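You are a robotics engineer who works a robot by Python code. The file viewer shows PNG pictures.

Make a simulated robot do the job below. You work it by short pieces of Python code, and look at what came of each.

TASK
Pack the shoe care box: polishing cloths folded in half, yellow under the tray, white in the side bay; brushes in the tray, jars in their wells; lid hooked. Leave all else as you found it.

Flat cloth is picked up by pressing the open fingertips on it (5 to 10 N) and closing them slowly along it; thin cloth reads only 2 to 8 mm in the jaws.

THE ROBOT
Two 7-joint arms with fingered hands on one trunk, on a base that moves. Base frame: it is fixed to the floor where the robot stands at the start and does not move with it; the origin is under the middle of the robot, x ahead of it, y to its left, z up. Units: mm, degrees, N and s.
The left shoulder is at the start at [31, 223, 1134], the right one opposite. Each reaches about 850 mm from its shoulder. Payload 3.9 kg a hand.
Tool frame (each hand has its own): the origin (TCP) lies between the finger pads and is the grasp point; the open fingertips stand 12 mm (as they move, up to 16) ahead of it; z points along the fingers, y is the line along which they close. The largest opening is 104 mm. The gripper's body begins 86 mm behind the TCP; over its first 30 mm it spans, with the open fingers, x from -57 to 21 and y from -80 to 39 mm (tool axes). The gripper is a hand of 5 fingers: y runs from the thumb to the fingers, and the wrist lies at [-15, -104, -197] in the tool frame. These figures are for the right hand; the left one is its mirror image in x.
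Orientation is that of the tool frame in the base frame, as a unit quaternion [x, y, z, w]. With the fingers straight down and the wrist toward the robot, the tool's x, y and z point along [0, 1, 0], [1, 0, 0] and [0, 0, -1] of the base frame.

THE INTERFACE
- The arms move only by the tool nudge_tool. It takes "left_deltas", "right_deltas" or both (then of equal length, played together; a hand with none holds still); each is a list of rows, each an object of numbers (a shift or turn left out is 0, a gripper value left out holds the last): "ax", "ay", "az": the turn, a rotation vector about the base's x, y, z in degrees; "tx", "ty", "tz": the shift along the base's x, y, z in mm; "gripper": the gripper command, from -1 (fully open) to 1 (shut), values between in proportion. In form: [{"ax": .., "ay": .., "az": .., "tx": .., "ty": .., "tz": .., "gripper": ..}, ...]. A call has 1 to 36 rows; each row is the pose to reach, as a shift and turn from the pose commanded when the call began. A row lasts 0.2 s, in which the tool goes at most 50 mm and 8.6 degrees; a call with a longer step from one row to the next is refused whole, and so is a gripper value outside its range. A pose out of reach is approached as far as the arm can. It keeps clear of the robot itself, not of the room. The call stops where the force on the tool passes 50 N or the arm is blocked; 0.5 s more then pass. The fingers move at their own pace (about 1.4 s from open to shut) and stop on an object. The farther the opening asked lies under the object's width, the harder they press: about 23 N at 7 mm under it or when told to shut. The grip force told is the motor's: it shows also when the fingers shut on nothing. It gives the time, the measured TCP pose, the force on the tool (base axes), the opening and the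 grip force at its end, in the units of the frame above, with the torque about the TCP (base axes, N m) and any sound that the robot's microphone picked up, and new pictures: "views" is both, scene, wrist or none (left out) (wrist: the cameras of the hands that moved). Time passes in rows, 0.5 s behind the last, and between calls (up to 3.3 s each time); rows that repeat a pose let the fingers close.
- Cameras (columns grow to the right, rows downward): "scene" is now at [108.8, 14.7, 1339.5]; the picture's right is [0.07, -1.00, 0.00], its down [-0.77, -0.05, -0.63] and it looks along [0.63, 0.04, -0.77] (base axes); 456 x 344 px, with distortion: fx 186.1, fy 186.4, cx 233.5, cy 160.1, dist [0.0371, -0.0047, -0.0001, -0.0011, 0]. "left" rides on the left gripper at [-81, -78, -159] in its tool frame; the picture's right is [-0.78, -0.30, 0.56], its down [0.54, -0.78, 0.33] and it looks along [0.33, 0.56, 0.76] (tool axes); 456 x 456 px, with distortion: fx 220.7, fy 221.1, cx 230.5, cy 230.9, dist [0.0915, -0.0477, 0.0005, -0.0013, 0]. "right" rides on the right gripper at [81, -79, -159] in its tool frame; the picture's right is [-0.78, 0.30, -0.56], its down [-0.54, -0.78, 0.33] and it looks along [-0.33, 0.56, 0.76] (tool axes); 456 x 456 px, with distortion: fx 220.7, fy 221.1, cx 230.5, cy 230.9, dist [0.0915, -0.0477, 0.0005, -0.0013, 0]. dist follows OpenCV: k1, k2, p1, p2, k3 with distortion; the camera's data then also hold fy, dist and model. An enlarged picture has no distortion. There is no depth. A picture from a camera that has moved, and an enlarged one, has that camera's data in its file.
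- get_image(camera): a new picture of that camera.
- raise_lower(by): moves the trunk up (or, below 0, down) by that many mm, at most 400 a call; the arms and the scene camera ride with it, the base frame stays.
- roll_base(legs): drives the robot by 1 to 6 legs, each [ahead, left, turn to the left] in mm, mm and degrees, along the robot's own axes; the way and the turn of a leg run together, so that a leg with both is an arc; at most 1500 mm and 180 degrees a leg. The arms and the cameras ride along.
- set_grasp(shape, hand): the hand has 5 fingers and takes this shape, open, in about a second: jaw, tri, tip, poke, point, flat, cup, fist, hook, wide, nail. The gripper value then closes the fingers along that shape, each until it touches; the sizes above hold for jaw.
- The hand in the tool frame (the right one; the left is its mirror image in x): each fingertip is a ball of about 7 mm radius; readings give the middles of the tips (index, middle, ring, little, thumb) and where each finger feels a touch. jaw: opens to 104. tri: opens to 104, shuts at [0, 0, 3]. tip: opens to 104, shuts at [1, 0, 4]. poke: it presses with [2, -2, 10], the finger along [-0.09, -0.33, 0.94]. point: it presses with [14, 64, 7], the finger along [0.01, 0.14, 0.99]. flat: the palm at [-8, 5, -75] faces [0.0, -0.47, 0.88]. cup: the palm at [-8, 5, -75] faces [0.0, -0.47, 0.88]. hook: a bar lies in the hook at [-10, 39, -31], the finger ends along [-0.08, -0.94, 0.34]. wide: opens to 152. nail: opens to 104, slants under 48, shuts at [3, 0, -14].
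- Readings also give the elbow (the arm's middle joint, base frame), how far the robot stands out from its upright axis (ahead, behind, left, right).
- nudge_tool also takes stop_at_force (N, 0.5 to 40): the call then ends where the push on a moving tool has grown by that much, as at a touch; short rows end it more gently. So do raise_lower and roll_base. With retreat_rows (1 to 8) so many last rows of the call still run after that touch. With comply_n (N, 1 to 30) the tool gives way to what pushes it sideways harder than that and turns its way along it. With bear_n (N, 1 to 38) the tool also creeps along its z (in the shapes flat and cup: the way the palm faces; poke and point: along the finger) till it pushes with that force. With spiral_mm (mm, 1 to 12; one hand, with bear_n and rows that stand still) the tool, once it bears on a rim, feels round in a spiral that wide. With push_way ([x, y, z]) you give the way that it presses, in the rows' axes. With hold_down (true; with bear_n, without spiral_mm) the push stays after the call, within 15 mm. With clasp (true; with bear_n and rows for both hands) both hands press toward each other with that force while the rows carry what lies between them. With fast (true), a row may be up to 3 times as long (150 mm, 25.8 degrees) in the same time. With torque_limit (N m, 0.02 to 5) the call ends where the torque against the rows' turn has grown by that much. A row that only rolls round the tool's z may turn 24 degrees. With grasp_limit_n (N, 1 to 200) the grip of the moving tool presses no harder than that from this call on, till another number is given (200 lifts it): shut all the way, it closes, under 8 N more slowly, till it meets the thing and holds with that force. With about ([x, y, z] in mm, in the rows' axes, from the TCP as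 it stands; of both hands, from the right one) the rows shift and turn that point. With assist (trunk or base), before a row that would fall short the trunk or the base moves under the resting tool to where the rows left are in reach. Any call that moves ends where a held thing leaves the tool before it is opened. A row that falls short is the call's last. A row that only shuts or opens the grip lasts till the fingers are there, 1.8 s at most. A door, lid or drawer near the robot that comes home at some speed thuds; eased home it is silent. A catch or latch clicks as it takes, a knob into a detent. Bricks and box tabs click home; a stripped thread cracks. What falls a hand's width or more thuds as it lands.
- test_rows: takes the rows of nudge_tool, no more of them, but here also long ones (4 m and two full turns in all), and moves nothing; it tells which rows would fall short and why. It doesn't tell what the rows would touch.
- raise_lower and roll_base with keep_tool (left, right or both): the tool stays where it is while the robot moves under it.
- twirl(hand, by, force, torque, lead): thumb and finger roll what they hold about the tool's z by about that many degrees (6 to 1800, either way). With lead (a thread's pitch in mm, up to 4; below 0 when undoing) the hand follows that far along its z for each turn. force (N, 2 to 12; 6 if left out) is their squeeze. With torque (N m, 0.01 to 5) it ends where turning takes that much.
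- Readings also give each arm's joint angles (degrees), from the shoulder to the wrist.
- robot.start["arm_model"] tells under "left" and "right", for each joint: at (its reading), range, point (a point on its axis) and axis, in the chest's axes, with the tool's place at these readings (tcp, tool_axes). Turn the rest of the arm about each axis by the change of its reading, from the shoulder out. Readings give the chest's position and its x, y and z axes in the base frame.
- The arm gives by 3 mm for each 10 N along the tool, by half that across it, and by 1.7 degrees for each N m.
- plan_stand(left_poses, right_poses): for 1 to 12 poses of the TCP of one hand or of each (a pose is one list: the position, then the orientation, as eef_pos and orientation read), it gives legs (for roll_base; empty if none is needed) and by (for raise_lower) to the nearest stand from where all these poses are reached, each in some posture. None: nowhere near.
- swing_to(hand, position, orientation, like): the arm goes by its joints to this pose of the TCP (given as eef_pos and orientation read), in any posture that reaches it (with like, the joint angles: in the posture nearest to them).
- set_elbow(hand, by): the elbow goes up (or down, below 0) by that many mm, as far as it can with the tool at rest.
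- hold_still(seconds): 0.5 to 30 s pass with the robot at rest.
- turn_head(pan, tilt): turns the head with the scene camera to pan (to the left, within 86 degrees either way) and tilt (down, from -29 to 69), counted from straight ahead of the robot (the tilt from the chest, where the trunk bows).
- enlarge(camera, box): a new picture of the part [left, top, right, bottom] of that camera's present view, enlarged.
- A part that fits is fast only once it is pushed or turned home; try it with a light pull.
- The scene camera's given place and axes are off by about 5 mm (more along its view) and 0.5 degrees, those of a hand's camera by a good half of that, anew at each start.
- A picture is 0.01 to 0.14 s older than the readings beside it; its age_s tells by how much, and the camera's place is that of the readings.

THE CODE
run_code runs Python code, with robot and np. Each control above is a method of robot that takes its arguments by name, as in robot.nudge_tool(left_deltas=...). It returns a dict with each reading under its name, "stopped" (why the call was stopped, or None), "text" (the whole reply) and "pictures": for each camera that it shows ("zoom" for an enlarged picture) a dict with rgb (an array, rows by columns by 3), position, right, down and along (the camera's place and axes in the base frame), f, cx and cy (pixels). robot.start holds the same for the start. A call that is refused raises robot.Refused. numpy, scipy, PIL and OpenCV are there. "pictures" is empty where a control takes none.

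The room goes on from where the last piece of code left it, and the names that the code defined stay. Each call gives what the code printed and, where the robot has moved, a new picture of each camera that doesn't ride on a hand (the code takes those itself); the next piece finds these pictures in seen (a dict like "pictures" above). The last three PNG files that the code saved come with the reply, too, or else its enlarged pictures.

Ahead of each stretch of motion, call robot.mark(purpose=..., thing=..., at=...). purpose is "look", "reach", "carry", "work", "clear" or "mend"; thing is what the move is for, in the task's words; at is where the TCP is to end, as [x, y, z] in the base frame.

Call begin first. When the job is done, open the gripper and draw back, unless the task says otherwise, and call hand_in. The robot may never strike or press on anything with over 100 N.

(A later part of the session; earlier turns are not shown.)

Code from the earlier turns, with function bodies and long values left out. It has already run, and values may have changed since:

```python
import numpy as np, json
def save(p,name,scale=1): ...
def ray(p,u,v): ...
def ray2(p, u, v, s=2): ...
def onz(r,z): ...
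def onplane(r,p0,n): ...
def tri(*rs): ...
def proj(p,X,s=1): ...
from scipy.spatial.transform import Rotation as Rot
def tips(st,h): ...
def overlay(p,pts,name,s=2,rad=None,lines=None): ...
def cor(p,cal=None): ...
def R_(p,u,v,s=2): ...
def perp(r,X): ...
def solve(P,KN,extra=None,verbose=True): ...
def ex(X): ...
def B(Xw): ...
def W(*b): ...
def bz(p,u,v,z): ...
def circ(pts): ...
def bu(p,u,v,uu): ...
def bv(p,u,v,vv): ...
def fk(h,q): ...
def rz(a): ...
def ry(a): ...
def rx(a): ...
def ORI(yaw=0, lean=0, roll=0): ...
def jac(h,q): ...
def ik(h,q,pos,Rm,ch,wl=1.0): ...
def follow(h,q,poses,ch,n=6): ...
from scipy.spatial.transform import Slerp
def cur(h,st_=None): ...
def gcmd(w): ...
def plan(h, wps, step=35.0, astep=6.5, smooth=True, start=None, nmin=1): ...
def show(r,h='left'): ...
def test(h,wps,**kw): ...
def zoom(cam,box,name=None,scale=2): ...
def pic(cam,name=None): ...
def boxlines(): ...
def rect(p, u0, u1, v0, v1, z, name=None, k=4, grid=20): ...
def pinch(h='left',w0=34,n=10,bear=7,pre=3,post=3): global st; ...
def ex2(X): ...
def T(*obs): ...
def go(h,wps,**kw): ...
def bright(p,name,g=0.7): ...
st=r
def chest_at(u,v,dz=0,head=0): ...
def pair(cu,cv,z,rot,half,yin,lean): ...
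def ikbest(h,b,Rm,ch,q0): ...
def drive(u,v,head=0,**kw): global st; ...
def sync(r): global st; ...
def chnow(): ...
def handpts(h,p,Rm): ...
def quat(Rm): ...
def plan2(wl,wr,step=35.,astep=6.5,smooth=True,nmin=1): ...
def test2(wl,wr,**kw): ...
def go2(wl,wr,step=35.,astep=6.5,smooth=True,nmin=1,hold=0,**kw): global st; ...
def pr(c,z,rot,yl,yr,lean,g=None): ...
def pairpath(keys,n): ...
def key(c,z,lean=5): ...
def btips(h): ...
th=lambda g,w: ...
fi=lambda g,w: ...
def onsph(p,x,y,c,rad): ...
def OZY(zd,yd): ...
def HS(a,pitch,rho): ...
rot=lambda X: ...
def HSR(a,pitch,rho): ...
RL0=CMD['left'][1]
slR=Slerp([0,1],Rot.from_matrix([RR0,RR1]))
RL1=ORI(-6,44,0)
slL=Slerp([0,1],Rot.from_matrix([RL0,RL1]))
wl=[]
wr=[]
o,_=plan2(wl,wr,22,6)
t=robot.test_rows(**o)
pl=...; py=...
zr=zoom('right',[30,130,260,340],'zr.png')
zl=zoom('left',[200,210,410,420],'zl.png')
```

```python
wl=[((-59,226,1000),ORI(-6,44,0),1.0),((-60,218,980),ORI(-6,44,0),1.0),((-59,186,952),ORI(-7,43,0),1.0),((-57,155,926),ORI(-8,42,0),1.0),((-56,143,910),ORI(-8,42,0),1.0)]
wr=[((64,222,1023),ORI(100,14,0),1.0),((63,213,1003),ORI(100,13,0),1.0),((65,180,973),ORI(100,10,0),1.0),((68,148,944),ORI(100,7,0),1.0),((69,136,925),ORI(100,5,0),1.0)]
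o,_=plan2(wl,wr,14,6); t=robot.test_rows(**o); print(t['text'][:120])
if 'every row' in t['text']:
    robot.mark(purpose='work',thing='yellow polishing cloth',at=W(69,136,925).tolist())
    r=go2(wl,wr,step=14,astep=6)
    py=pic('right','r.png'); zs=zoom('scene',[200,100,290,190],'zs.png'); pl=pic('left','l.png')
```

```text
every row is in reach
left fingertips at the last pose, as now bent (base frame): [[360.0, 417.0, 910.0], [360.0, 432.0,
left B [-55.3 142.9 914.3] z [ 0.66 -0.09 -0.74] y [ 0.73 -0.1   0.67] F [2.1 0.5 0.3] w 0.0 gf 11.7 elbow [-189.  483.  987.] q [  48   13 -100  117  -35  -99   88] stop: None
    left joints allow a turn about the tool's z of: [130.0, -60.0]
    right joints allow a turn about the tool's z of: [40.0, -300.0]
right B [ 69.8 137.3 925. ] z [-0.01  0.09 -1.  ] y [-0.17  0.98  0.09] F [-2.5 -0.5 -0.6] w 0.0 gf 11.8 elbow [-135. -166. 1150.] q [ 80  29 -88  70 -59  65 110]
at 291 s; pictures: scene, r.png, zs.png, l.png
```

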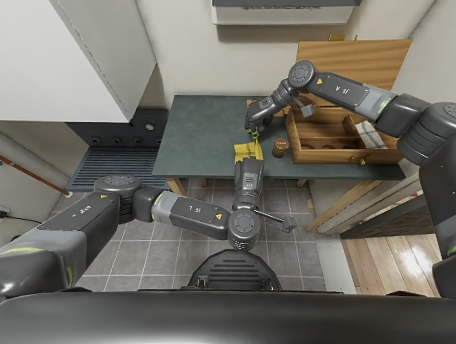

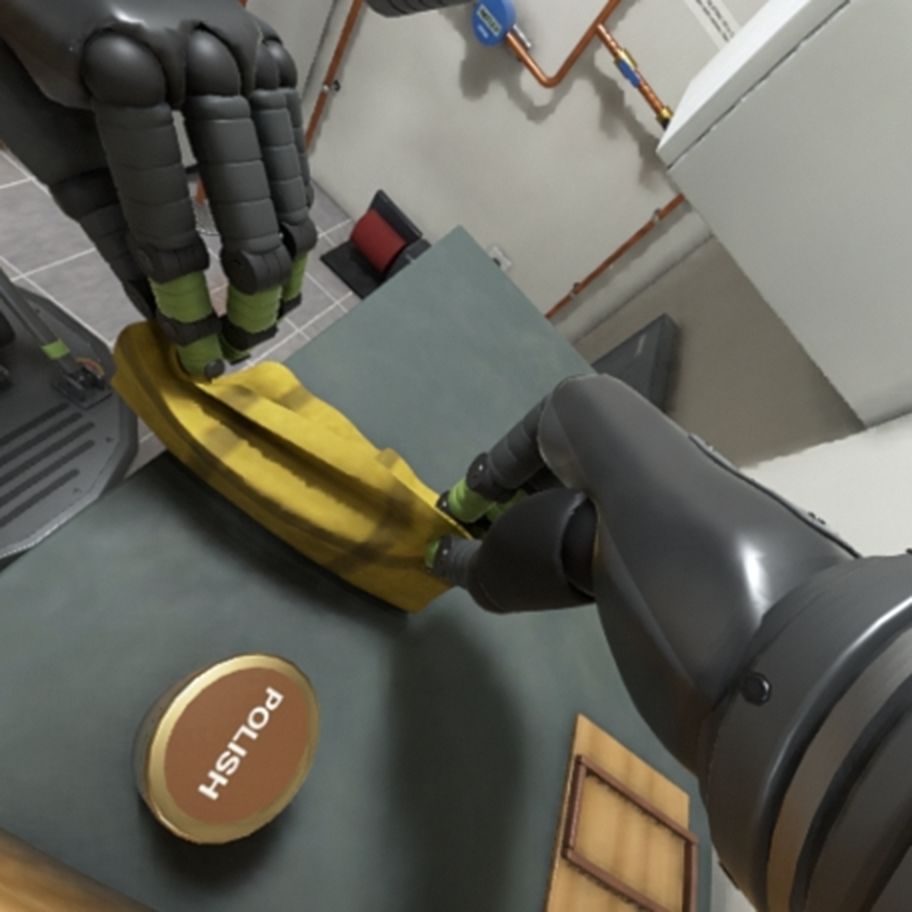

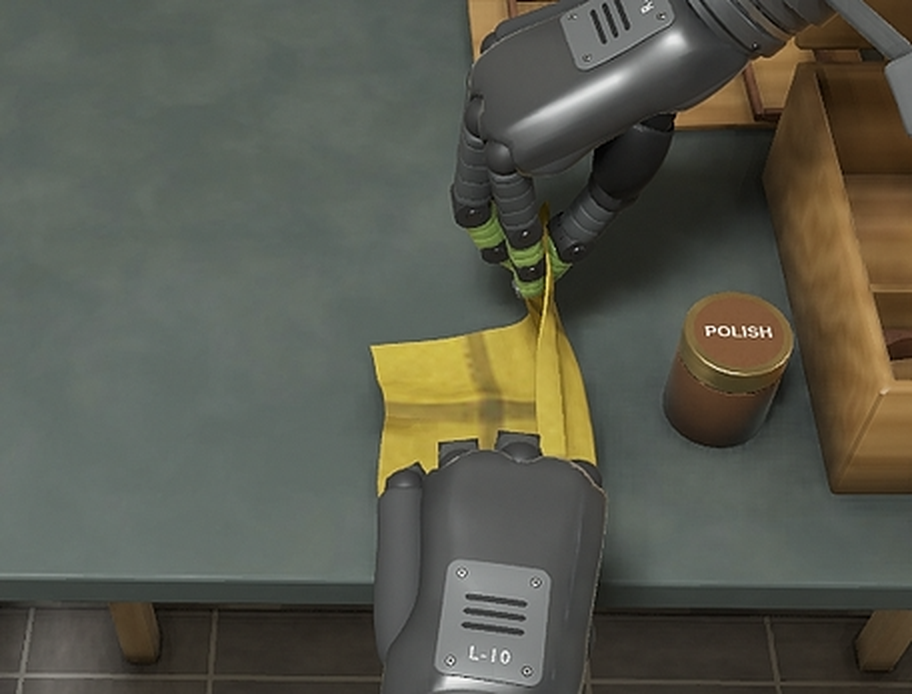

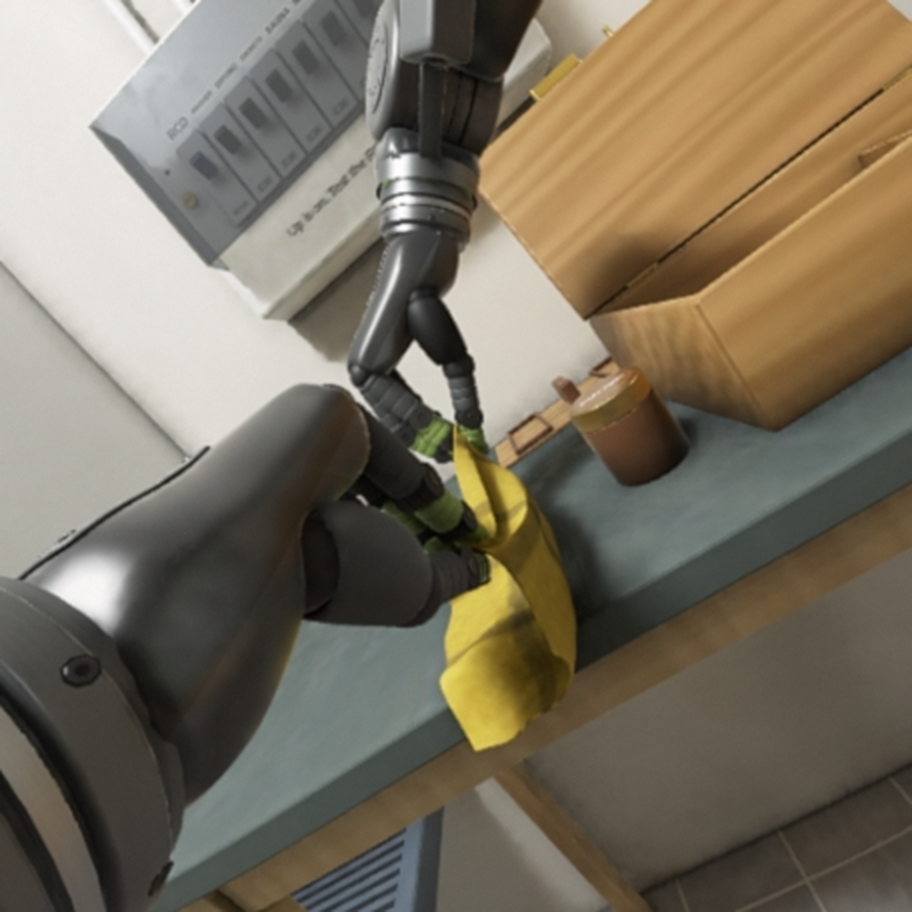

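```python
print([bz(zs,*a_,853).round() for a_ in [(371,347),(385,415),(378,495),(478,333),(515,325)]])
print(bz(pl,441,682,855).round(), [bv(pl,476,750,v).round() for v in (200,210,220)], [bu(pl,476,750,u).round() for u in (-70,-80)])
print(bz(py,275,363,853).round(),bz(py,388,450,858).round(),bz(py,415,613,856).round())
zl=zoom('left',[190,230,330,390],'zl.png')
```

```text
[array([ 81., 210., 853.]), array([ 40., 203., 853.]), array([ -5., 206., 853.]), array([ 91., 157., 853.]), array([ 96., 139., 853.])]
[-38. 203. 855.] [array([-59., 200., 829.]), array([-44., 210., 817.]), array([-30., 220., 804.])] [array([-70., 193., 839.]), array([-80., 186., 848.])]
[-51. 201. 853.] [ 31. 204. 858.] [ 99. 133. 856.]
at 291 s; pictures: zl.png
```

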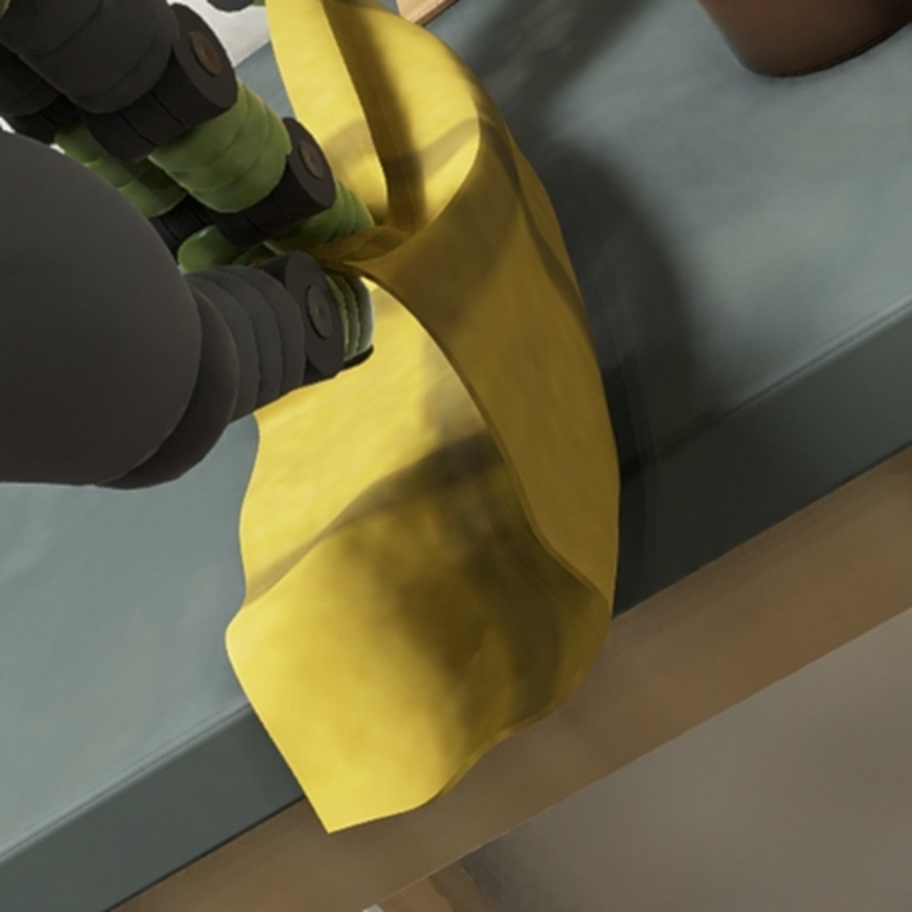

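```python
wl=[((-56,152,897),ORI(-8,42,0),1.0),((-56,160,880),ORI(-8,42,0),1.0),((-56,163,868),ORI(-8,42,0),1.0)]
wr=[((67,160,912),ORI(100,0,0),1.0),((65,181,890),ORI(101,-5,0),1.0),((64,191,869),ORI(102,-8,0),1.0)]
o,_=plan2(wl,wr,11,4); t=robot.test_rows(**o); print(t['text'][:120])
if 'every row' in t['text']:
    robot.mark(purpose='work',thing='yellow polishing cloth',at=W(64,191,869).tolist())
    r=go2(wl,wr,step=11,astep=4)
    py=pic('right','r.png'); zs=zoom('scene',[215,120,275,185],'zs.png'); zl=zoom('left',[170,200,330,360],'zl.png')
```

```text
every row is in reach
left fingertips at the last pose, as now bent (base frame): [[359.0, 436.0, 869.0], [358.0, 451.0,
left B [-56.2 162.4 869.4] z [ 0.66 -0.09 -0.74] y [ 0.74 -0.1   0.67] F [ 1.7  0.2 -0.4] w 0.0 gf 11.9 elbow [-205.  502.  979.] q [  46   17 -103  114  -39  -95   94] stop: None
    left joints allow a turn about the tool's z of: [130.0, -70.0]
    right joints allow a turn about the tool's z of: [30.0, -50.0]
right B [ 64.7 191.8 868.9] z [ 0.03 -0.13 -0.99] y [-0.2   0.97 -0.14] F [-1.   0.1  0. ] w 0.0 gf 12.0 elbow [-113.  -93. 1146.] q [ 81  16 -96  65 -70  61 119]
at 293 s; pictures: scene, r.png, zs.png, zl.png
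```

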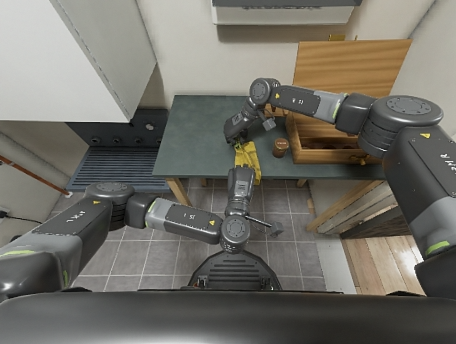

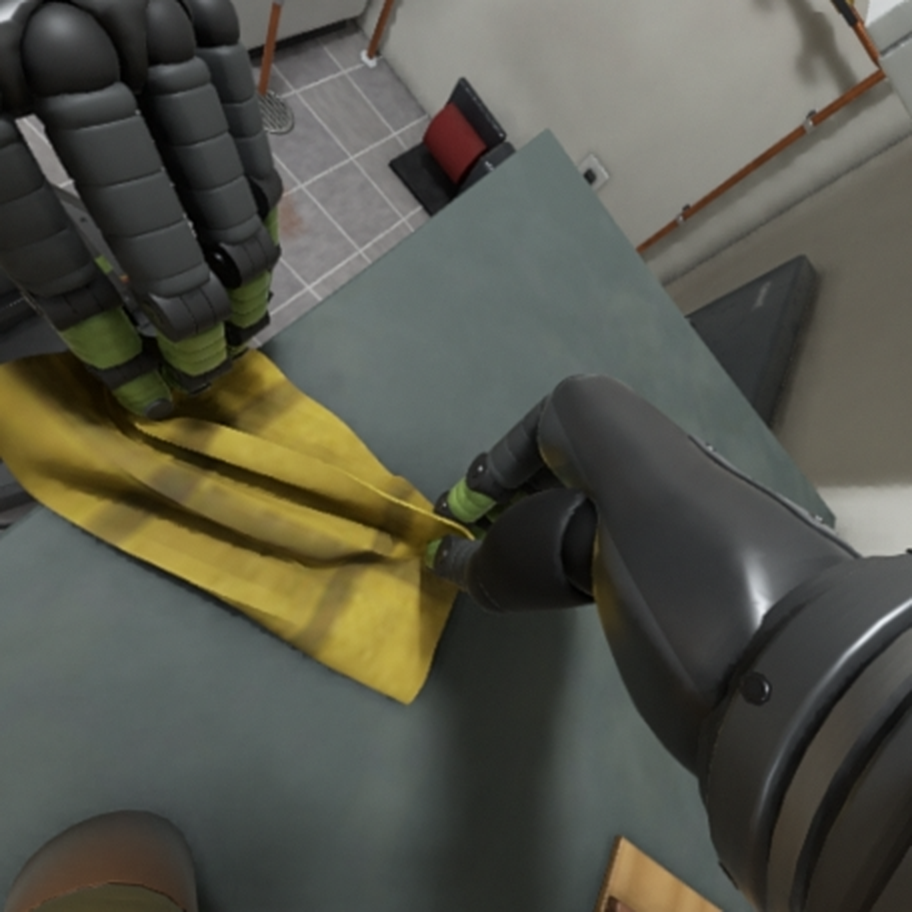

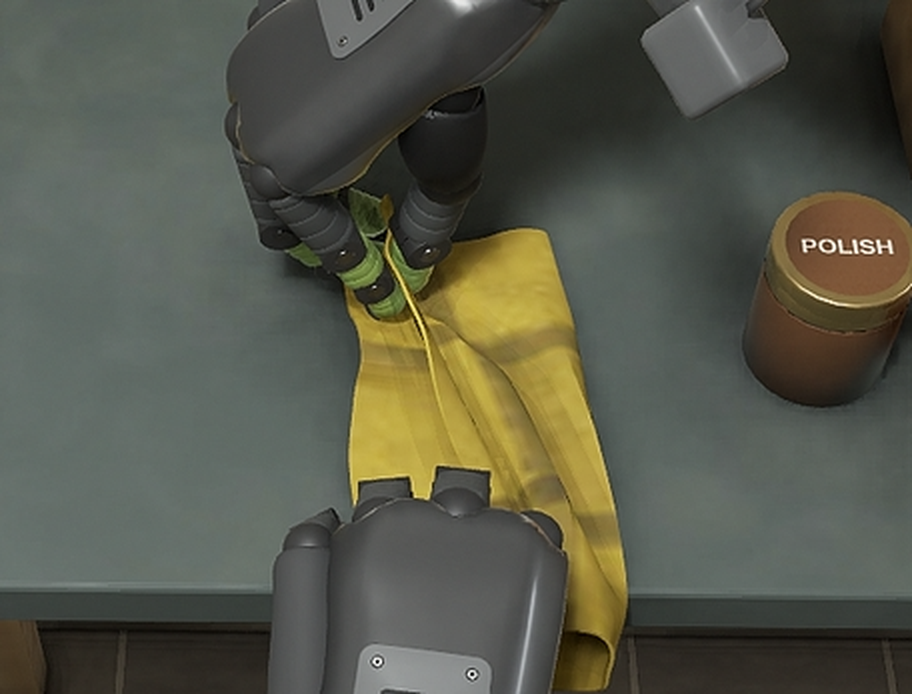

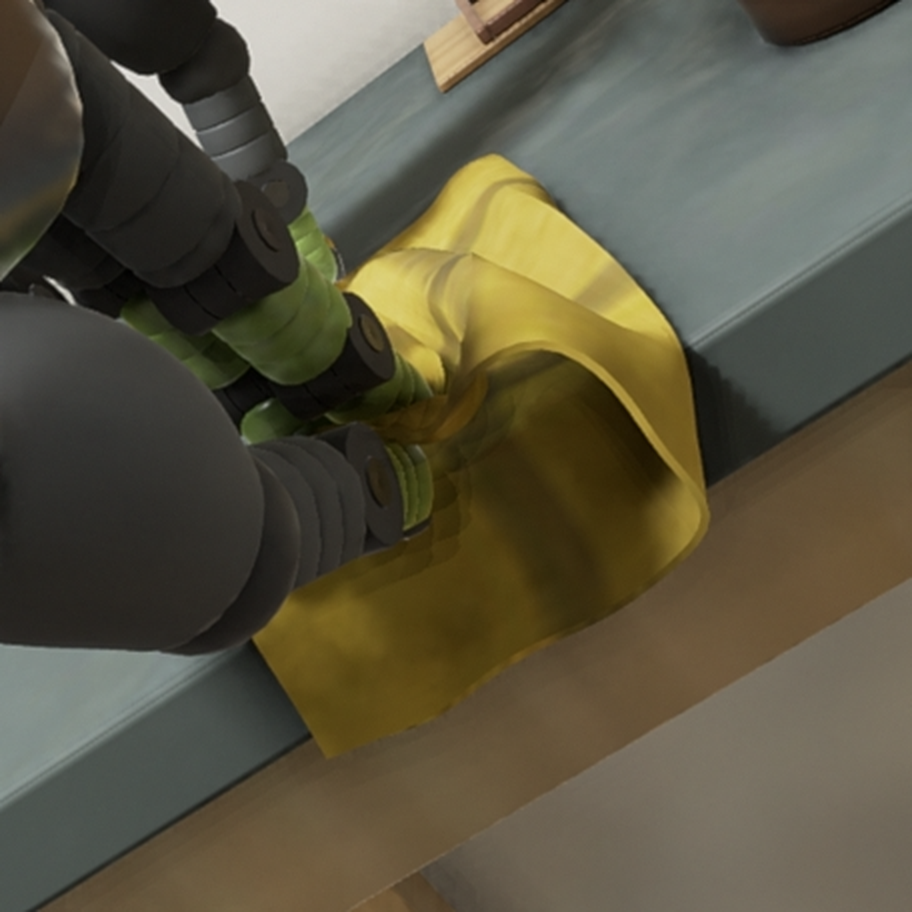

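```python
robot.mark(purpose='work',thing='yellow polishing cloth',at=W(-56,180,868).tolist())
r=go2([((-58,180,868),ORI(-8,42,0),1.0)],[((65,193,868),ORI(102,-8,0),1.0)],step=6)
zr=zoom('right',[0,120,240,360],'zr.png'); zs=zoom('scene',[215,120,275,190],'zs.png'); zl=zoom('left',[190,220,340,370],'zl.png')
```

```text
left B [-59.2 180.  869.5] z [ 0.66 -0.1  -0.75] y [ 0.74 -0.11  0.67] F [ 1.2 -0.2 -0.3] w 0.0 gf 12.1 elbow [-209.  521.  977.] q [  46   20 -103  116  -39  -94   94] stop: None
    left joints allow a turn about the tool's z of: [130.0, -80.0]
    right joints allow a turn about the tool's z of: [30.0, -40.0]
right B [ 64.9 192.3 868.9] z [ 0.03 -0.14 -0.99] y [-0.2   0.97 -0.15] F [-1.5 -0.1  0.5] w 0.0 gf 12.0 elbow [-110.  -90. 1147.] q [ 81  16 -96  64 -70  61 119]
at 294 s; pictures: scene, zr.png, zs.png, zl.png
```

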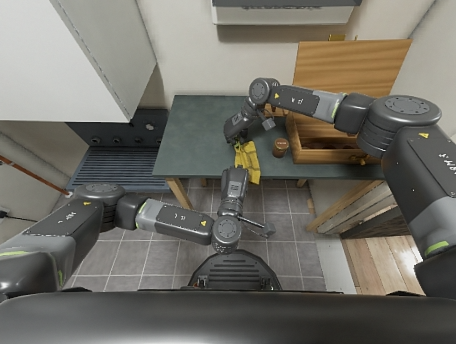

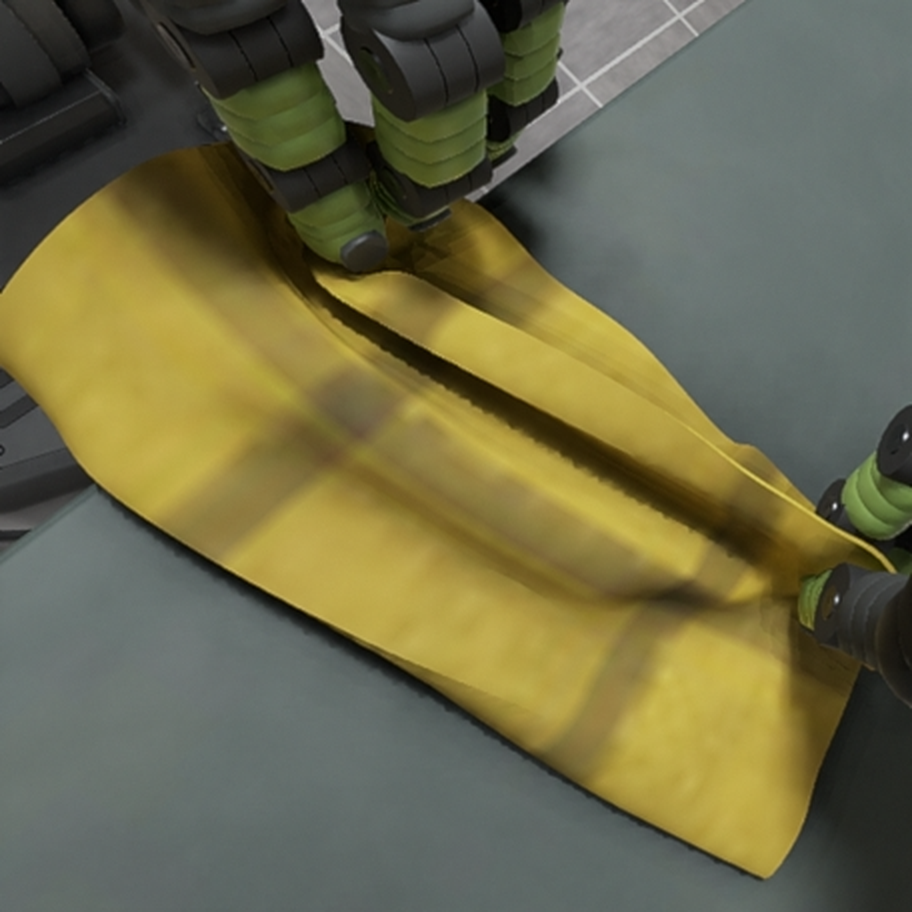

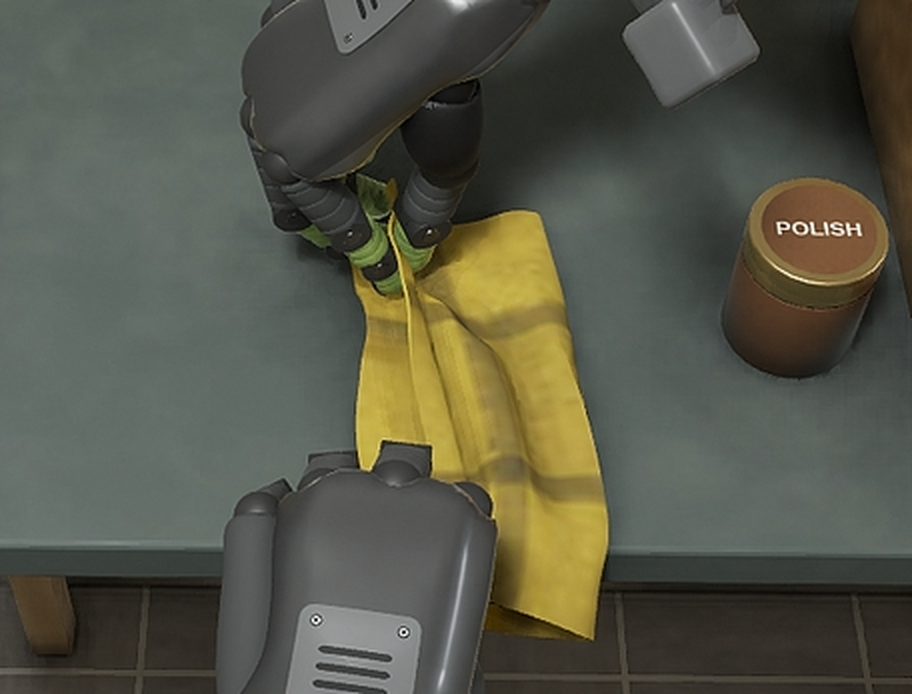

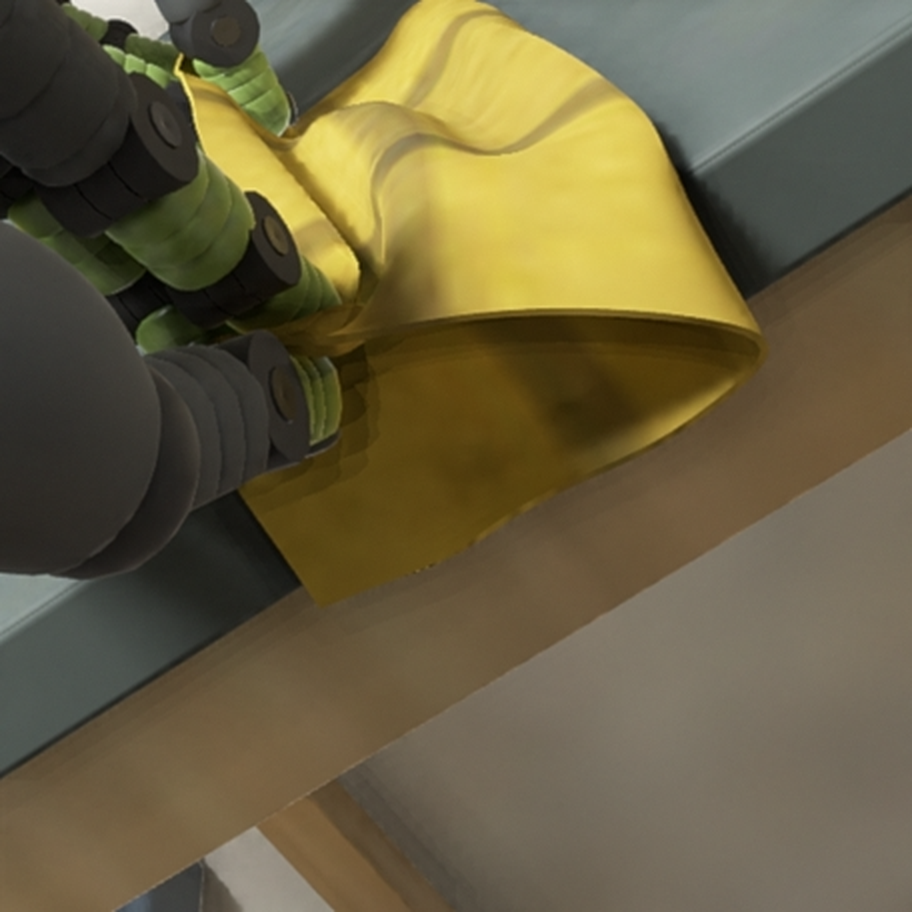

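```python
robot.mark(purpose='clear',thing='yellow polishing cloth',at=W(-120,300,930).tolist())
wl=[((-59,181,868),ORI(-8,42,0),gcmd(14)),((-62,196,868),ORI(-8,42,0),gcmd(16)),((-72,222,869),ORI(-9,42,0),gcmd(16)),((-92,262,895),ORI(-14,40,0),gcmd(20))]
wr=[((65,196,868),ORI(102,-6,0),gcmd(18)),((66,212,870),ORI(102,-2,0),gcmd(20)),((67,228,882),ORI(101,2,0),gcmd(20)),((66,222,945),ORI(95,8,0),gcmd(24))]
r=go2(wl[:1],wr[:1],nmin=3)
r=go2(wl[1:],wr[1:],step=11,astep=4)
zr=zoom('right',[20,200,276,456],'zr.png'); zs=zoom('scene',[215,125,275,195],'zs.png'); zl=zoom('left',[240,170,440,370],'zl.png')
```

```text
left B [-57.8 180.7 867.6] z [ 0.66 -0.09 -0.74] y [ 0.74 -0.1   0.67] F [-0.5  0.   0.5] w 14.8 gf 0.1 elbow [-209.  521.  981.] q [  46   20 -103  116  -40  -94   95] stop: None
    left joints allow a turn about the tool's z of: [130.0, -80.0]
    right joints allow a turn about the tool's z of: [30.0, -40.0]
right B [ 64.9 196.2 867.6] z [ 0.02 -0.1  -0.99] y [-0.21  0.97 -0.11] F [ 0.1  0.3 -0.2] w 20.3 gf 0.0 elbow [-113.  -92. 1138.] q [ 80  16 -95  64 -68  61 117]
left B [-90.7 262.7 895.2] z [ 0.62 -0.16 -0.77] y [ 0.74 -0.19  0.64] F [ 0.7 -0.1  0.6] w 19.1 gf 0.0 elbow [-235.  622. 1027.] q [  50   40 -108  134  -42  -87   96] stop: None
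    left joints allow a turn about the tool's z of: [110.0, -100.0]
    right joints allow a turn about the tool's z of: [30.0, -60.0]
right B [ 65.5 221.4 943.7] z [-0.01  0.14 -0.99] y [-0.09  0.99  0.14] F [-0.6  0.5  0.6] w 24.6 gf 0.0 elbow [-119. -123. 1148.] q [ 81  22 -87  71 -61  57 121]
at 299 s; pictures: scene, zr.png, zs.png, zl.png
```

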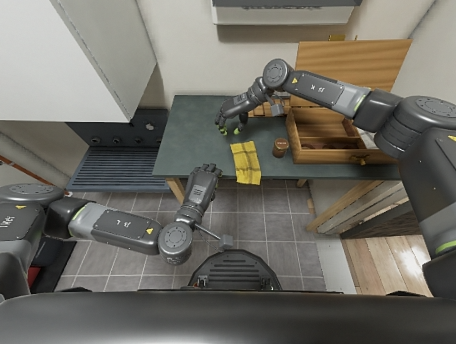

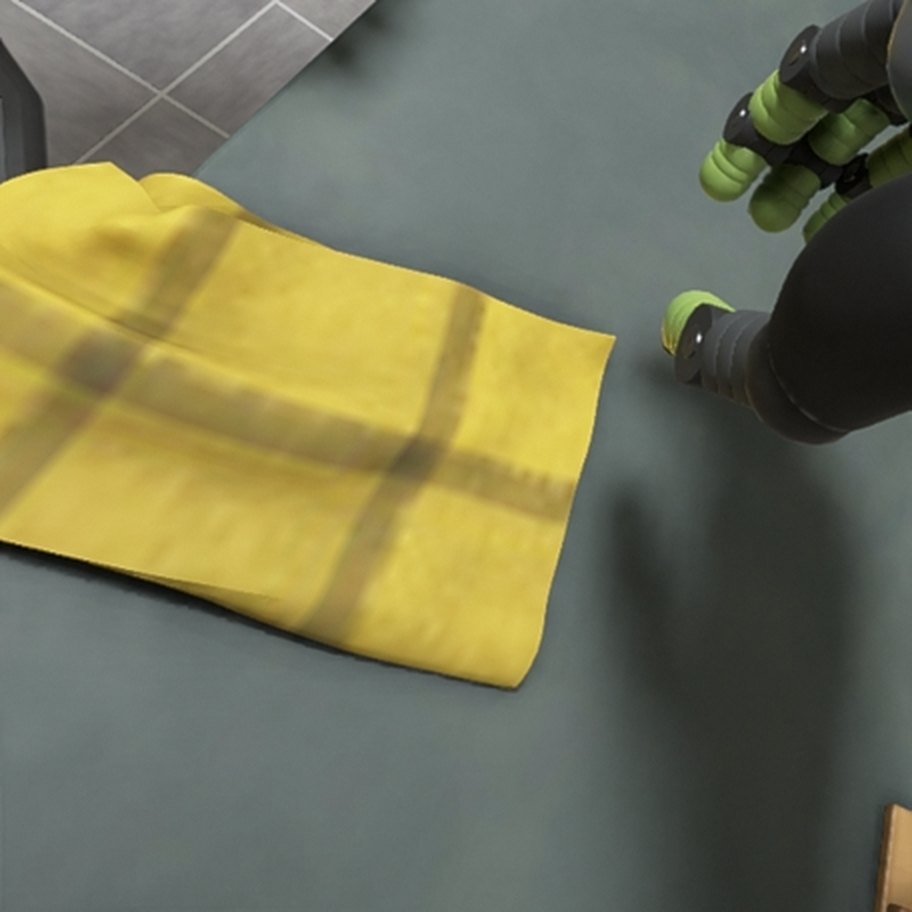

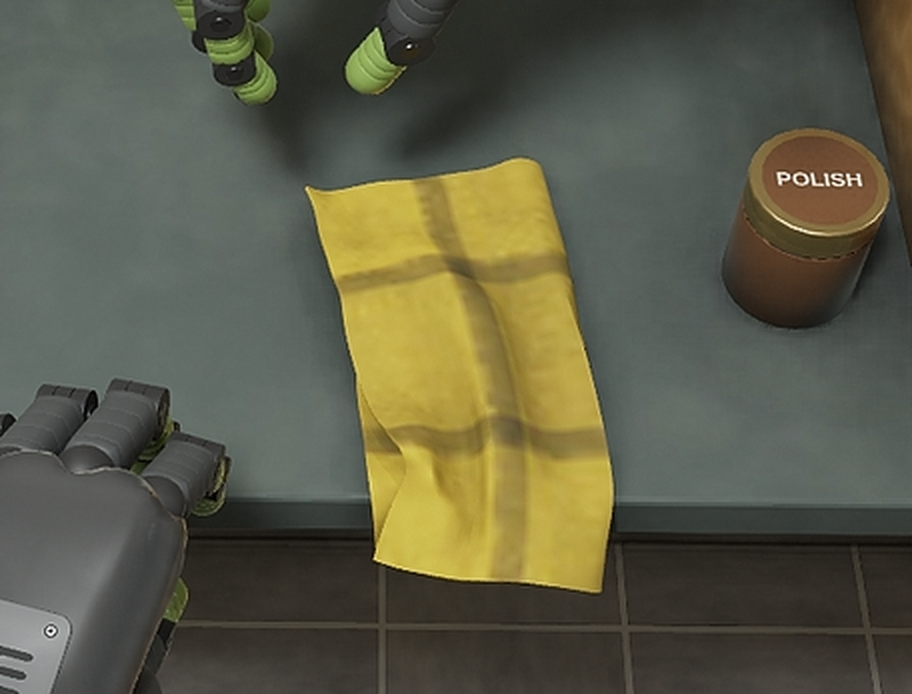

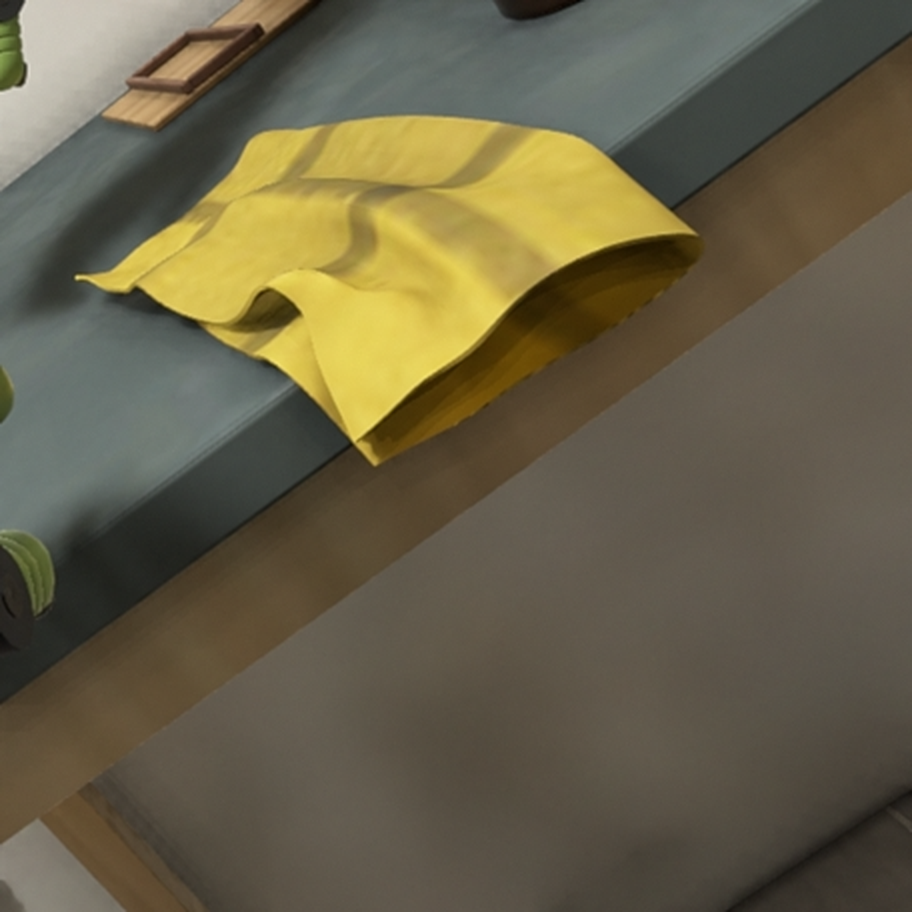

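```python
print('top corner',T((zs,375,559),(zl,357,440)),'fold',T((zs,601,591),(zl,702,245)),'top stripe',T((zs,508,582),(zl,545,277)))
print('bottom',[bu(zl,*a_,-76).round() for a_ in [(376,464),(520,385),(620,325)]], 'far',T((zs,306,186),(zl,77,277),(zr,615,336)))
ch=chnow()
Rg=ORI(-8,48,0)
wl=[((-105,205,885),ORI(-10,46,0),gcmd(42)),((-92,153,855),Rg,gcmd(46))]
wr=[((20,60,1020),ORI(80,25,0),gcmd(24)),((-130,-110,1010),ORI(50,35,0),gcmd(24))]
qr=follow('right',st['right_joint angles'],[('a',w[0],w[1]) for w in wr],ch,n=10)
ql=follow('left',st['left_joint angles'],[('a',w[0],w[1]) for w in wl]+[('grip',(-60,150,855),Rg),('lift',(-20,160,1000),ORI(-25,25,0)),('up',(-10,160,1105),ORI(-60,10,0))],ch)
ch2=chest_at(-350,95,70); ql=follow('left',ql,[('up',(83,52,1105),ORI(-60,10,0)),('start',(138,-32,1020),ORI(-88,5,0)),('end',(138,-192,885),ORI(-88,12,0)),('brush',(138,-208,900),ORI(-88,20,0))],ch2)
```

```text
top corner (array([-65.9, 198.6, 837.9]), array([0.7, 0.7])) fold (array([-74.9, 120.8, 833. ]), array([0.4, 0.4])) top stripe (array([-82.4, 153.9, 853.1]), array([1.4, 1.4]))
bottom [array([-76., 199., 837.]), array([-76., 166., 832.]), array([-76., 143., 830.])] far (array([ 76.5, 225.2, 864.1]), array([1.6, 1.2, 0.9]))
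a          err   0.0 q [ 74  57 -76  96 -48  50 119] elbow [-236. -292. 1150.] wrist [  13. -120. 1152.]
a          err   0.0 q [ 69 109 -94 125  -4  31  73] elbow [-506. -345. 1234.] wrist [-239. -278. 1109.]
a          err   0.0 q [  42   24 -108  125  -51  -99   93] elbow [-229.  536.  973.] wrist [-317.  248.  947.]
a          err   0.0 q [  39   14 -107  110  -52  -99   95] elbow [-230.  479.  951.] wrist [-307.  189.  910.]
grip       err   0.0 q [  42   14 -105  107  -48  -95   97] elbow [-219.  479.  960.] wrist [-275.  186.  910.]
lift       err   0.0 q [ 66  25 -82 128  11 -83  72] elbow [-147.  537. 1081.] wrist [-180.  240. 1135.]
up         err   0.0 q [ 85  29 -69 113  74 -65  23] elbow [-132.  563. 1185.] wrist [ -75.  282. 1282.]
up         err   0.0 q [ 88  28 -68 115  72 -67  27] elbow [ -19.  457. 1180.] wrist [  18.  174. 1282.]
start      err   0.0 q [ 82  10 -71  80  90 -65 -23] elbow [   5.  353. 1139.] wrist [ 139.   90. 1209.]
end        err   0.0 q [ 69 -18 -74  43  88 -47 -43] elbow [ -35.  200. 1081.] wrist [ 138.  -48. 1057.]
brush      err   0.0 q [ 68 -17 -73  45  93 -42 -48] elbow [ -37.  206. 1072.] wrist [ 137.  -41. 1051.]
at 299 s; pictures: none, as the robot has not moved
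```

```python
wr=[((45,90,1030),ORI(70,35,0),gcmd(30)),((-5,-175,1085),ORI(15,58,0),gcmd(40))]
qr=follow('right',st['right_joint angles'],[('a',w[0],w[1]) for w in wr],ch,n=12)
Rg=ORI(-8,55,0)
wl=[((-108,200,878),ORI(-10,50,0),gcmd(48)),((-78,155,851),Rg,gcmd(54))]
test2(wl,wr,step=35,astep=7)
qr=follow('right',qr,[('park',(88,-283,1085),ORI(15,58,0)),('lid',(290,-205,1122),ORI(0,62,0)),('mid',(130,-160,1120),ORI(0,62,0)),('low',(-15,-118,955),ORI(0,62,0))],ch2,n=10)
```

```text
a          err   0.0 q [ 67  56 -71  99 -48  34 120] elbow [-240. -290. 1129.] wrist [   0. -105. 1129.]
a          err   0.0 q [-39  61  35 125 -19   0  86] elbow [-508. -320. 1079.] wrist [-212. -256. 1098.]
14 rows: ['every row is in reach']
park       err   0.0 q [-40  59  39 125 -19   2  86] elbow [-418. -414. 1080.] wrist [-119. -364. 1098.]
lid        err   0.0 q [ 37  49 -28 107 -16 -33  68] elbow [-184. -371. 1028.] wrist [  68. -230. 1120.]
mid        err   0.0 q [ 10  59 -16 141 -25 -51  74] elbow [-282. -405. 1032.] wrist [ -92. -185. 1118.]
low        err   0.0 q [-35  43 -22 138 -94 -45 108] elbow [-457. -345. 1002.] wrist [-237. -143.  953.]
at 299 s; pictures: scene
```

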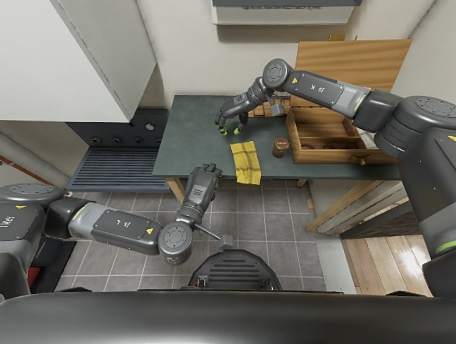

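```python
wr=[((45,90,1030),ORI(65,35,0),gcmd(30)),((0,-130,1092),ORI(6,58,0),gcmd(40))]
o,_=plan2(wl,wr,35,7); t=robot.test_rows(**o); print(t['text'][:120])
if 'every row' in t['text']:
    robot.mark(purpose='reach',thing='yellow polishing cloth',at=W(-59,152,856).tolist())
    r=go2(wl,wr,step=35,astep=7); print(btips('left'))
    zl=zoom('left',[180,200,340,360],'zl.png'); zs=zoom('scene',[215,130,275,200],'zs.png')
```

```text
every row is in reach
left fingertips at the last pose, as now bent (base frame): [[345.0, 425.0, 862.0], [345.0, 442.0,
left B [-78.4 155.1 850.8] z [ 0.81 -0.11 -0.58] y [ 0.57 -0.08  0.82] F [0.4 0.3 0. ] w 53.0 gf 0.1 elbow [-236.  490.  947.] q [  38   15 -107  104  -59  -95  100] stop: None
    left joints allow a turn about the tool's z of: [160.0, -90.0]
    right joints allow a turn about the tool's z of: [40.0, -30.0]
right B [   0.6 -129.  1092.6] z [ 0.85  0.09 -0.53] y [0.52 0.05 0.85] F [-0.2  0.7  0.6] w 39.8 gf 0.0 elbow [-444. -352. 1194.] q [  98   96 -121  137  -45  -42  120]
[[-57. 146. 876.]
 [-54. 162. 877.]
 [-54. 181. 879.]
 [-61. 197. 888.]
 [-95. 158. 821.]]
at 303 s; pictures: scene, zl.png, zs.png
```

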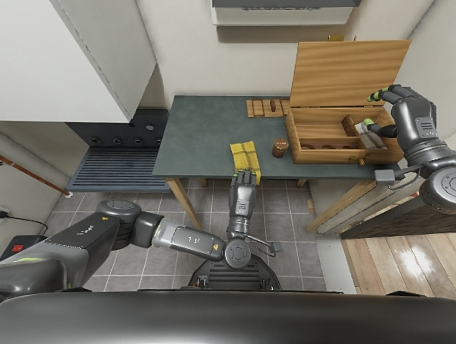

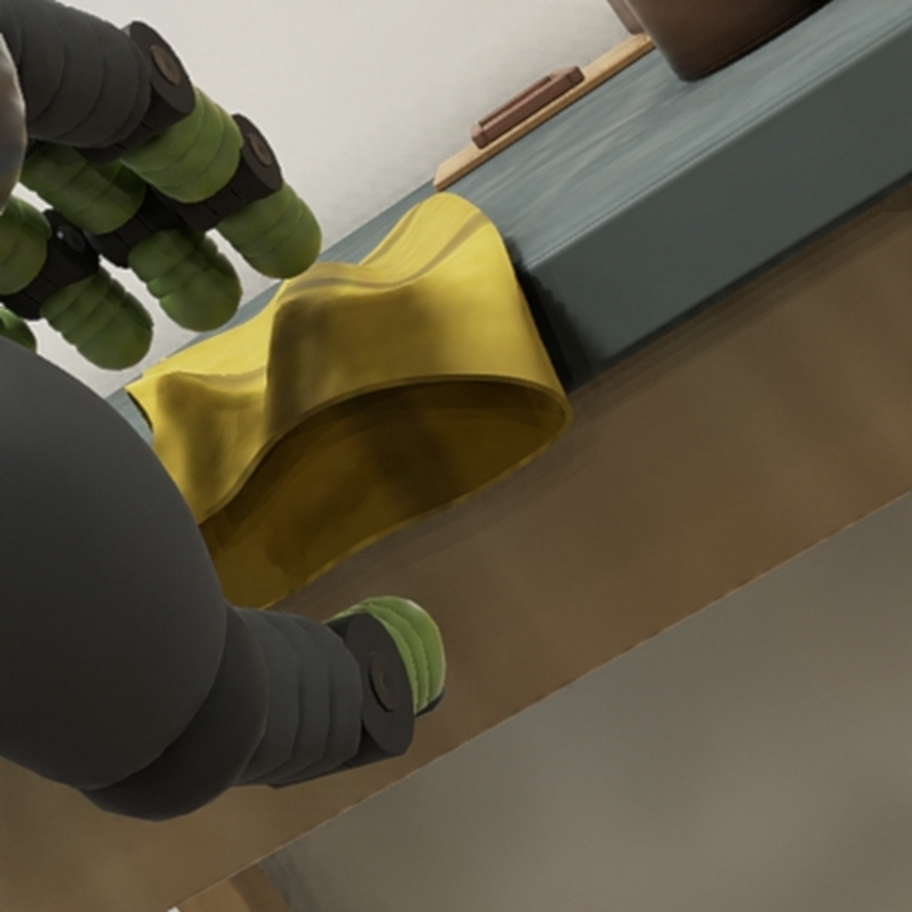

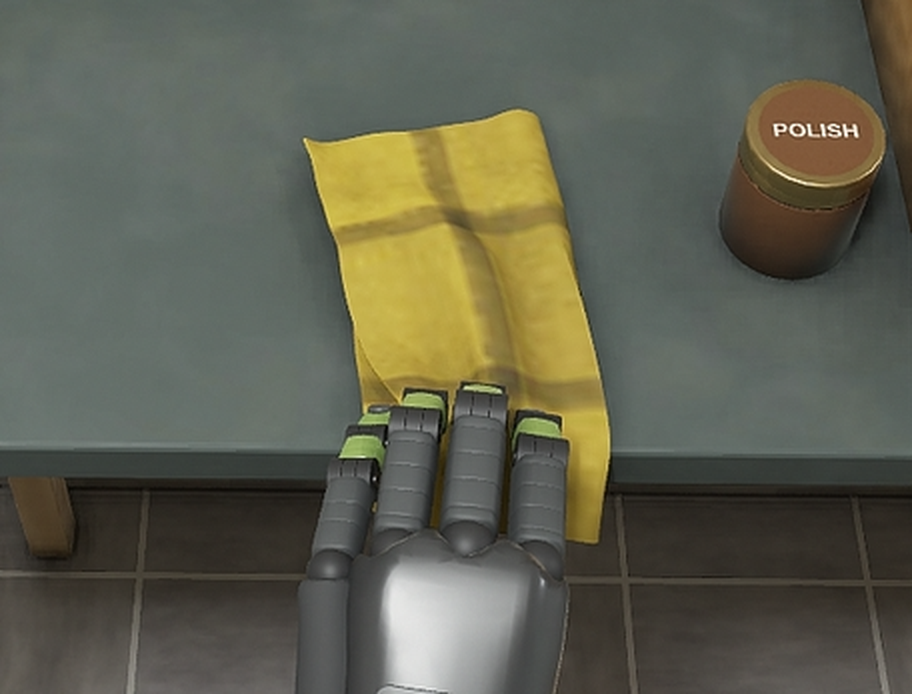

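```python
robot.mark(purpose='reach',thing='yellow polishing cloth',at=W(-61,154,855).tolist())
r=go('left',[((-47,153,851),Rg,gcmd(54))],step=12,stop_at_force=6)
r=go('left',[((-52,153,853),Rg,gcmd(34)),((-58,154,855),Rg,gcmd(14)),((-61,154,856),Rg,1.0)],step=2.2,hold=4,grasp_limit_n=12); print(btips('left'))
zl=zoom('left',[180,200,340,360],'zl.png')
```

```text
left B [-46.8 153.4 850.3] z [ 0.81 -0.11 -0.57] y [ 0.57 -0.08  0.82] F [-0.1 -0.3  1.2] w 53.3 gf 0.1 elbow [-227.  491.  956.] q [  41   15 -105  101  -57  -92  102] stop: None
    left joints allow a turn about the tool's z of: [170.0, -80.0]
left B [-62.4 153.3 858.9] z [ 0.81 -0.12 -0.57] y [ 0.56 -0.08  0.82] F [-0.5 -0.6  2.8] w 0.1 gf 12.1 elbow [-232.  489.  953.] q [  40   15 -106  104  -58  -94  100] stop: None
    left_mean force: [-0.57, 0.06, 1.61]
    right_mean force: [-0.1, -0.01, -0.17]
    left joints allow a turn about the tool's z of: [160.0, -80.0]
[[-57. 146. 860.]
 [-55. 164. 859.]
 [-58. 181. 858.]
 [-64. 197. 868.]
 [-63. 153. 849.]]
at 308 s; pictures: scene, zl.png
```

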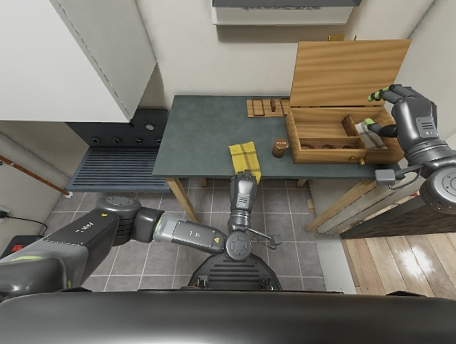

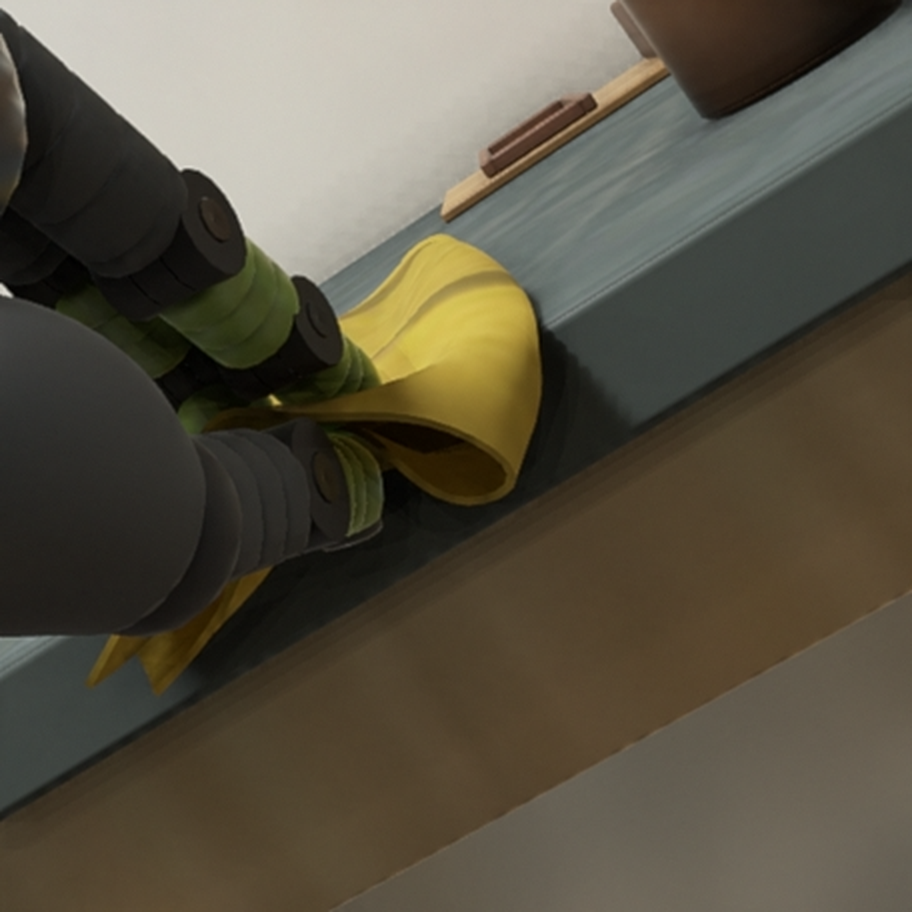

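```python
wp=[((-52,156,895),ORI(-8,48,0),1.0),((-5,162,985),ORI(-15,25,0),1.0),((10,160,1050),ORI(-40,12,0),1.0),((15,140,1105),ORI(-65,8,0),1.0)]
t=test('left',wp,step=28)
if 'every row' in t['text']:
    robot.mark(purpose='carry',thing='yellow polishing cloth',at=W(138,-192,885).tolist())
    r=go('left',wp,step=28)
    pl=pic('left','l.png'); py=pic('right','r.png'); zs=zoom('scene',[200,70,310,180],'zs.png')
```

```text
14 rows: ['every row is in reach', 'left fingertips at the last pose, as now bent (base frame): [[424.0, 418.0, 1101.0], [438.0, 427.0, 1101.0], [450.0, 439.0, 1104.0], [463.0, 447.0, 1117.0], [424.0, 432.0, 1100.0]]']
left B [  15.3  139.5 1106.4] z [ 0.05 -0.13 -0.99] y [ 0.42 -0.9   0.14] F [ 0.  -0.8 -0.1] w 0.1 gf 12.5 elbow [-117.  530. 1158.] q [ 81  21 -62 100  77 -70  10] stop: None
    left joints allow a turn about the tool's z of: [150.0, -180.0]
at 312 s; pictures: scene, l.png, r.png, zs.png
```

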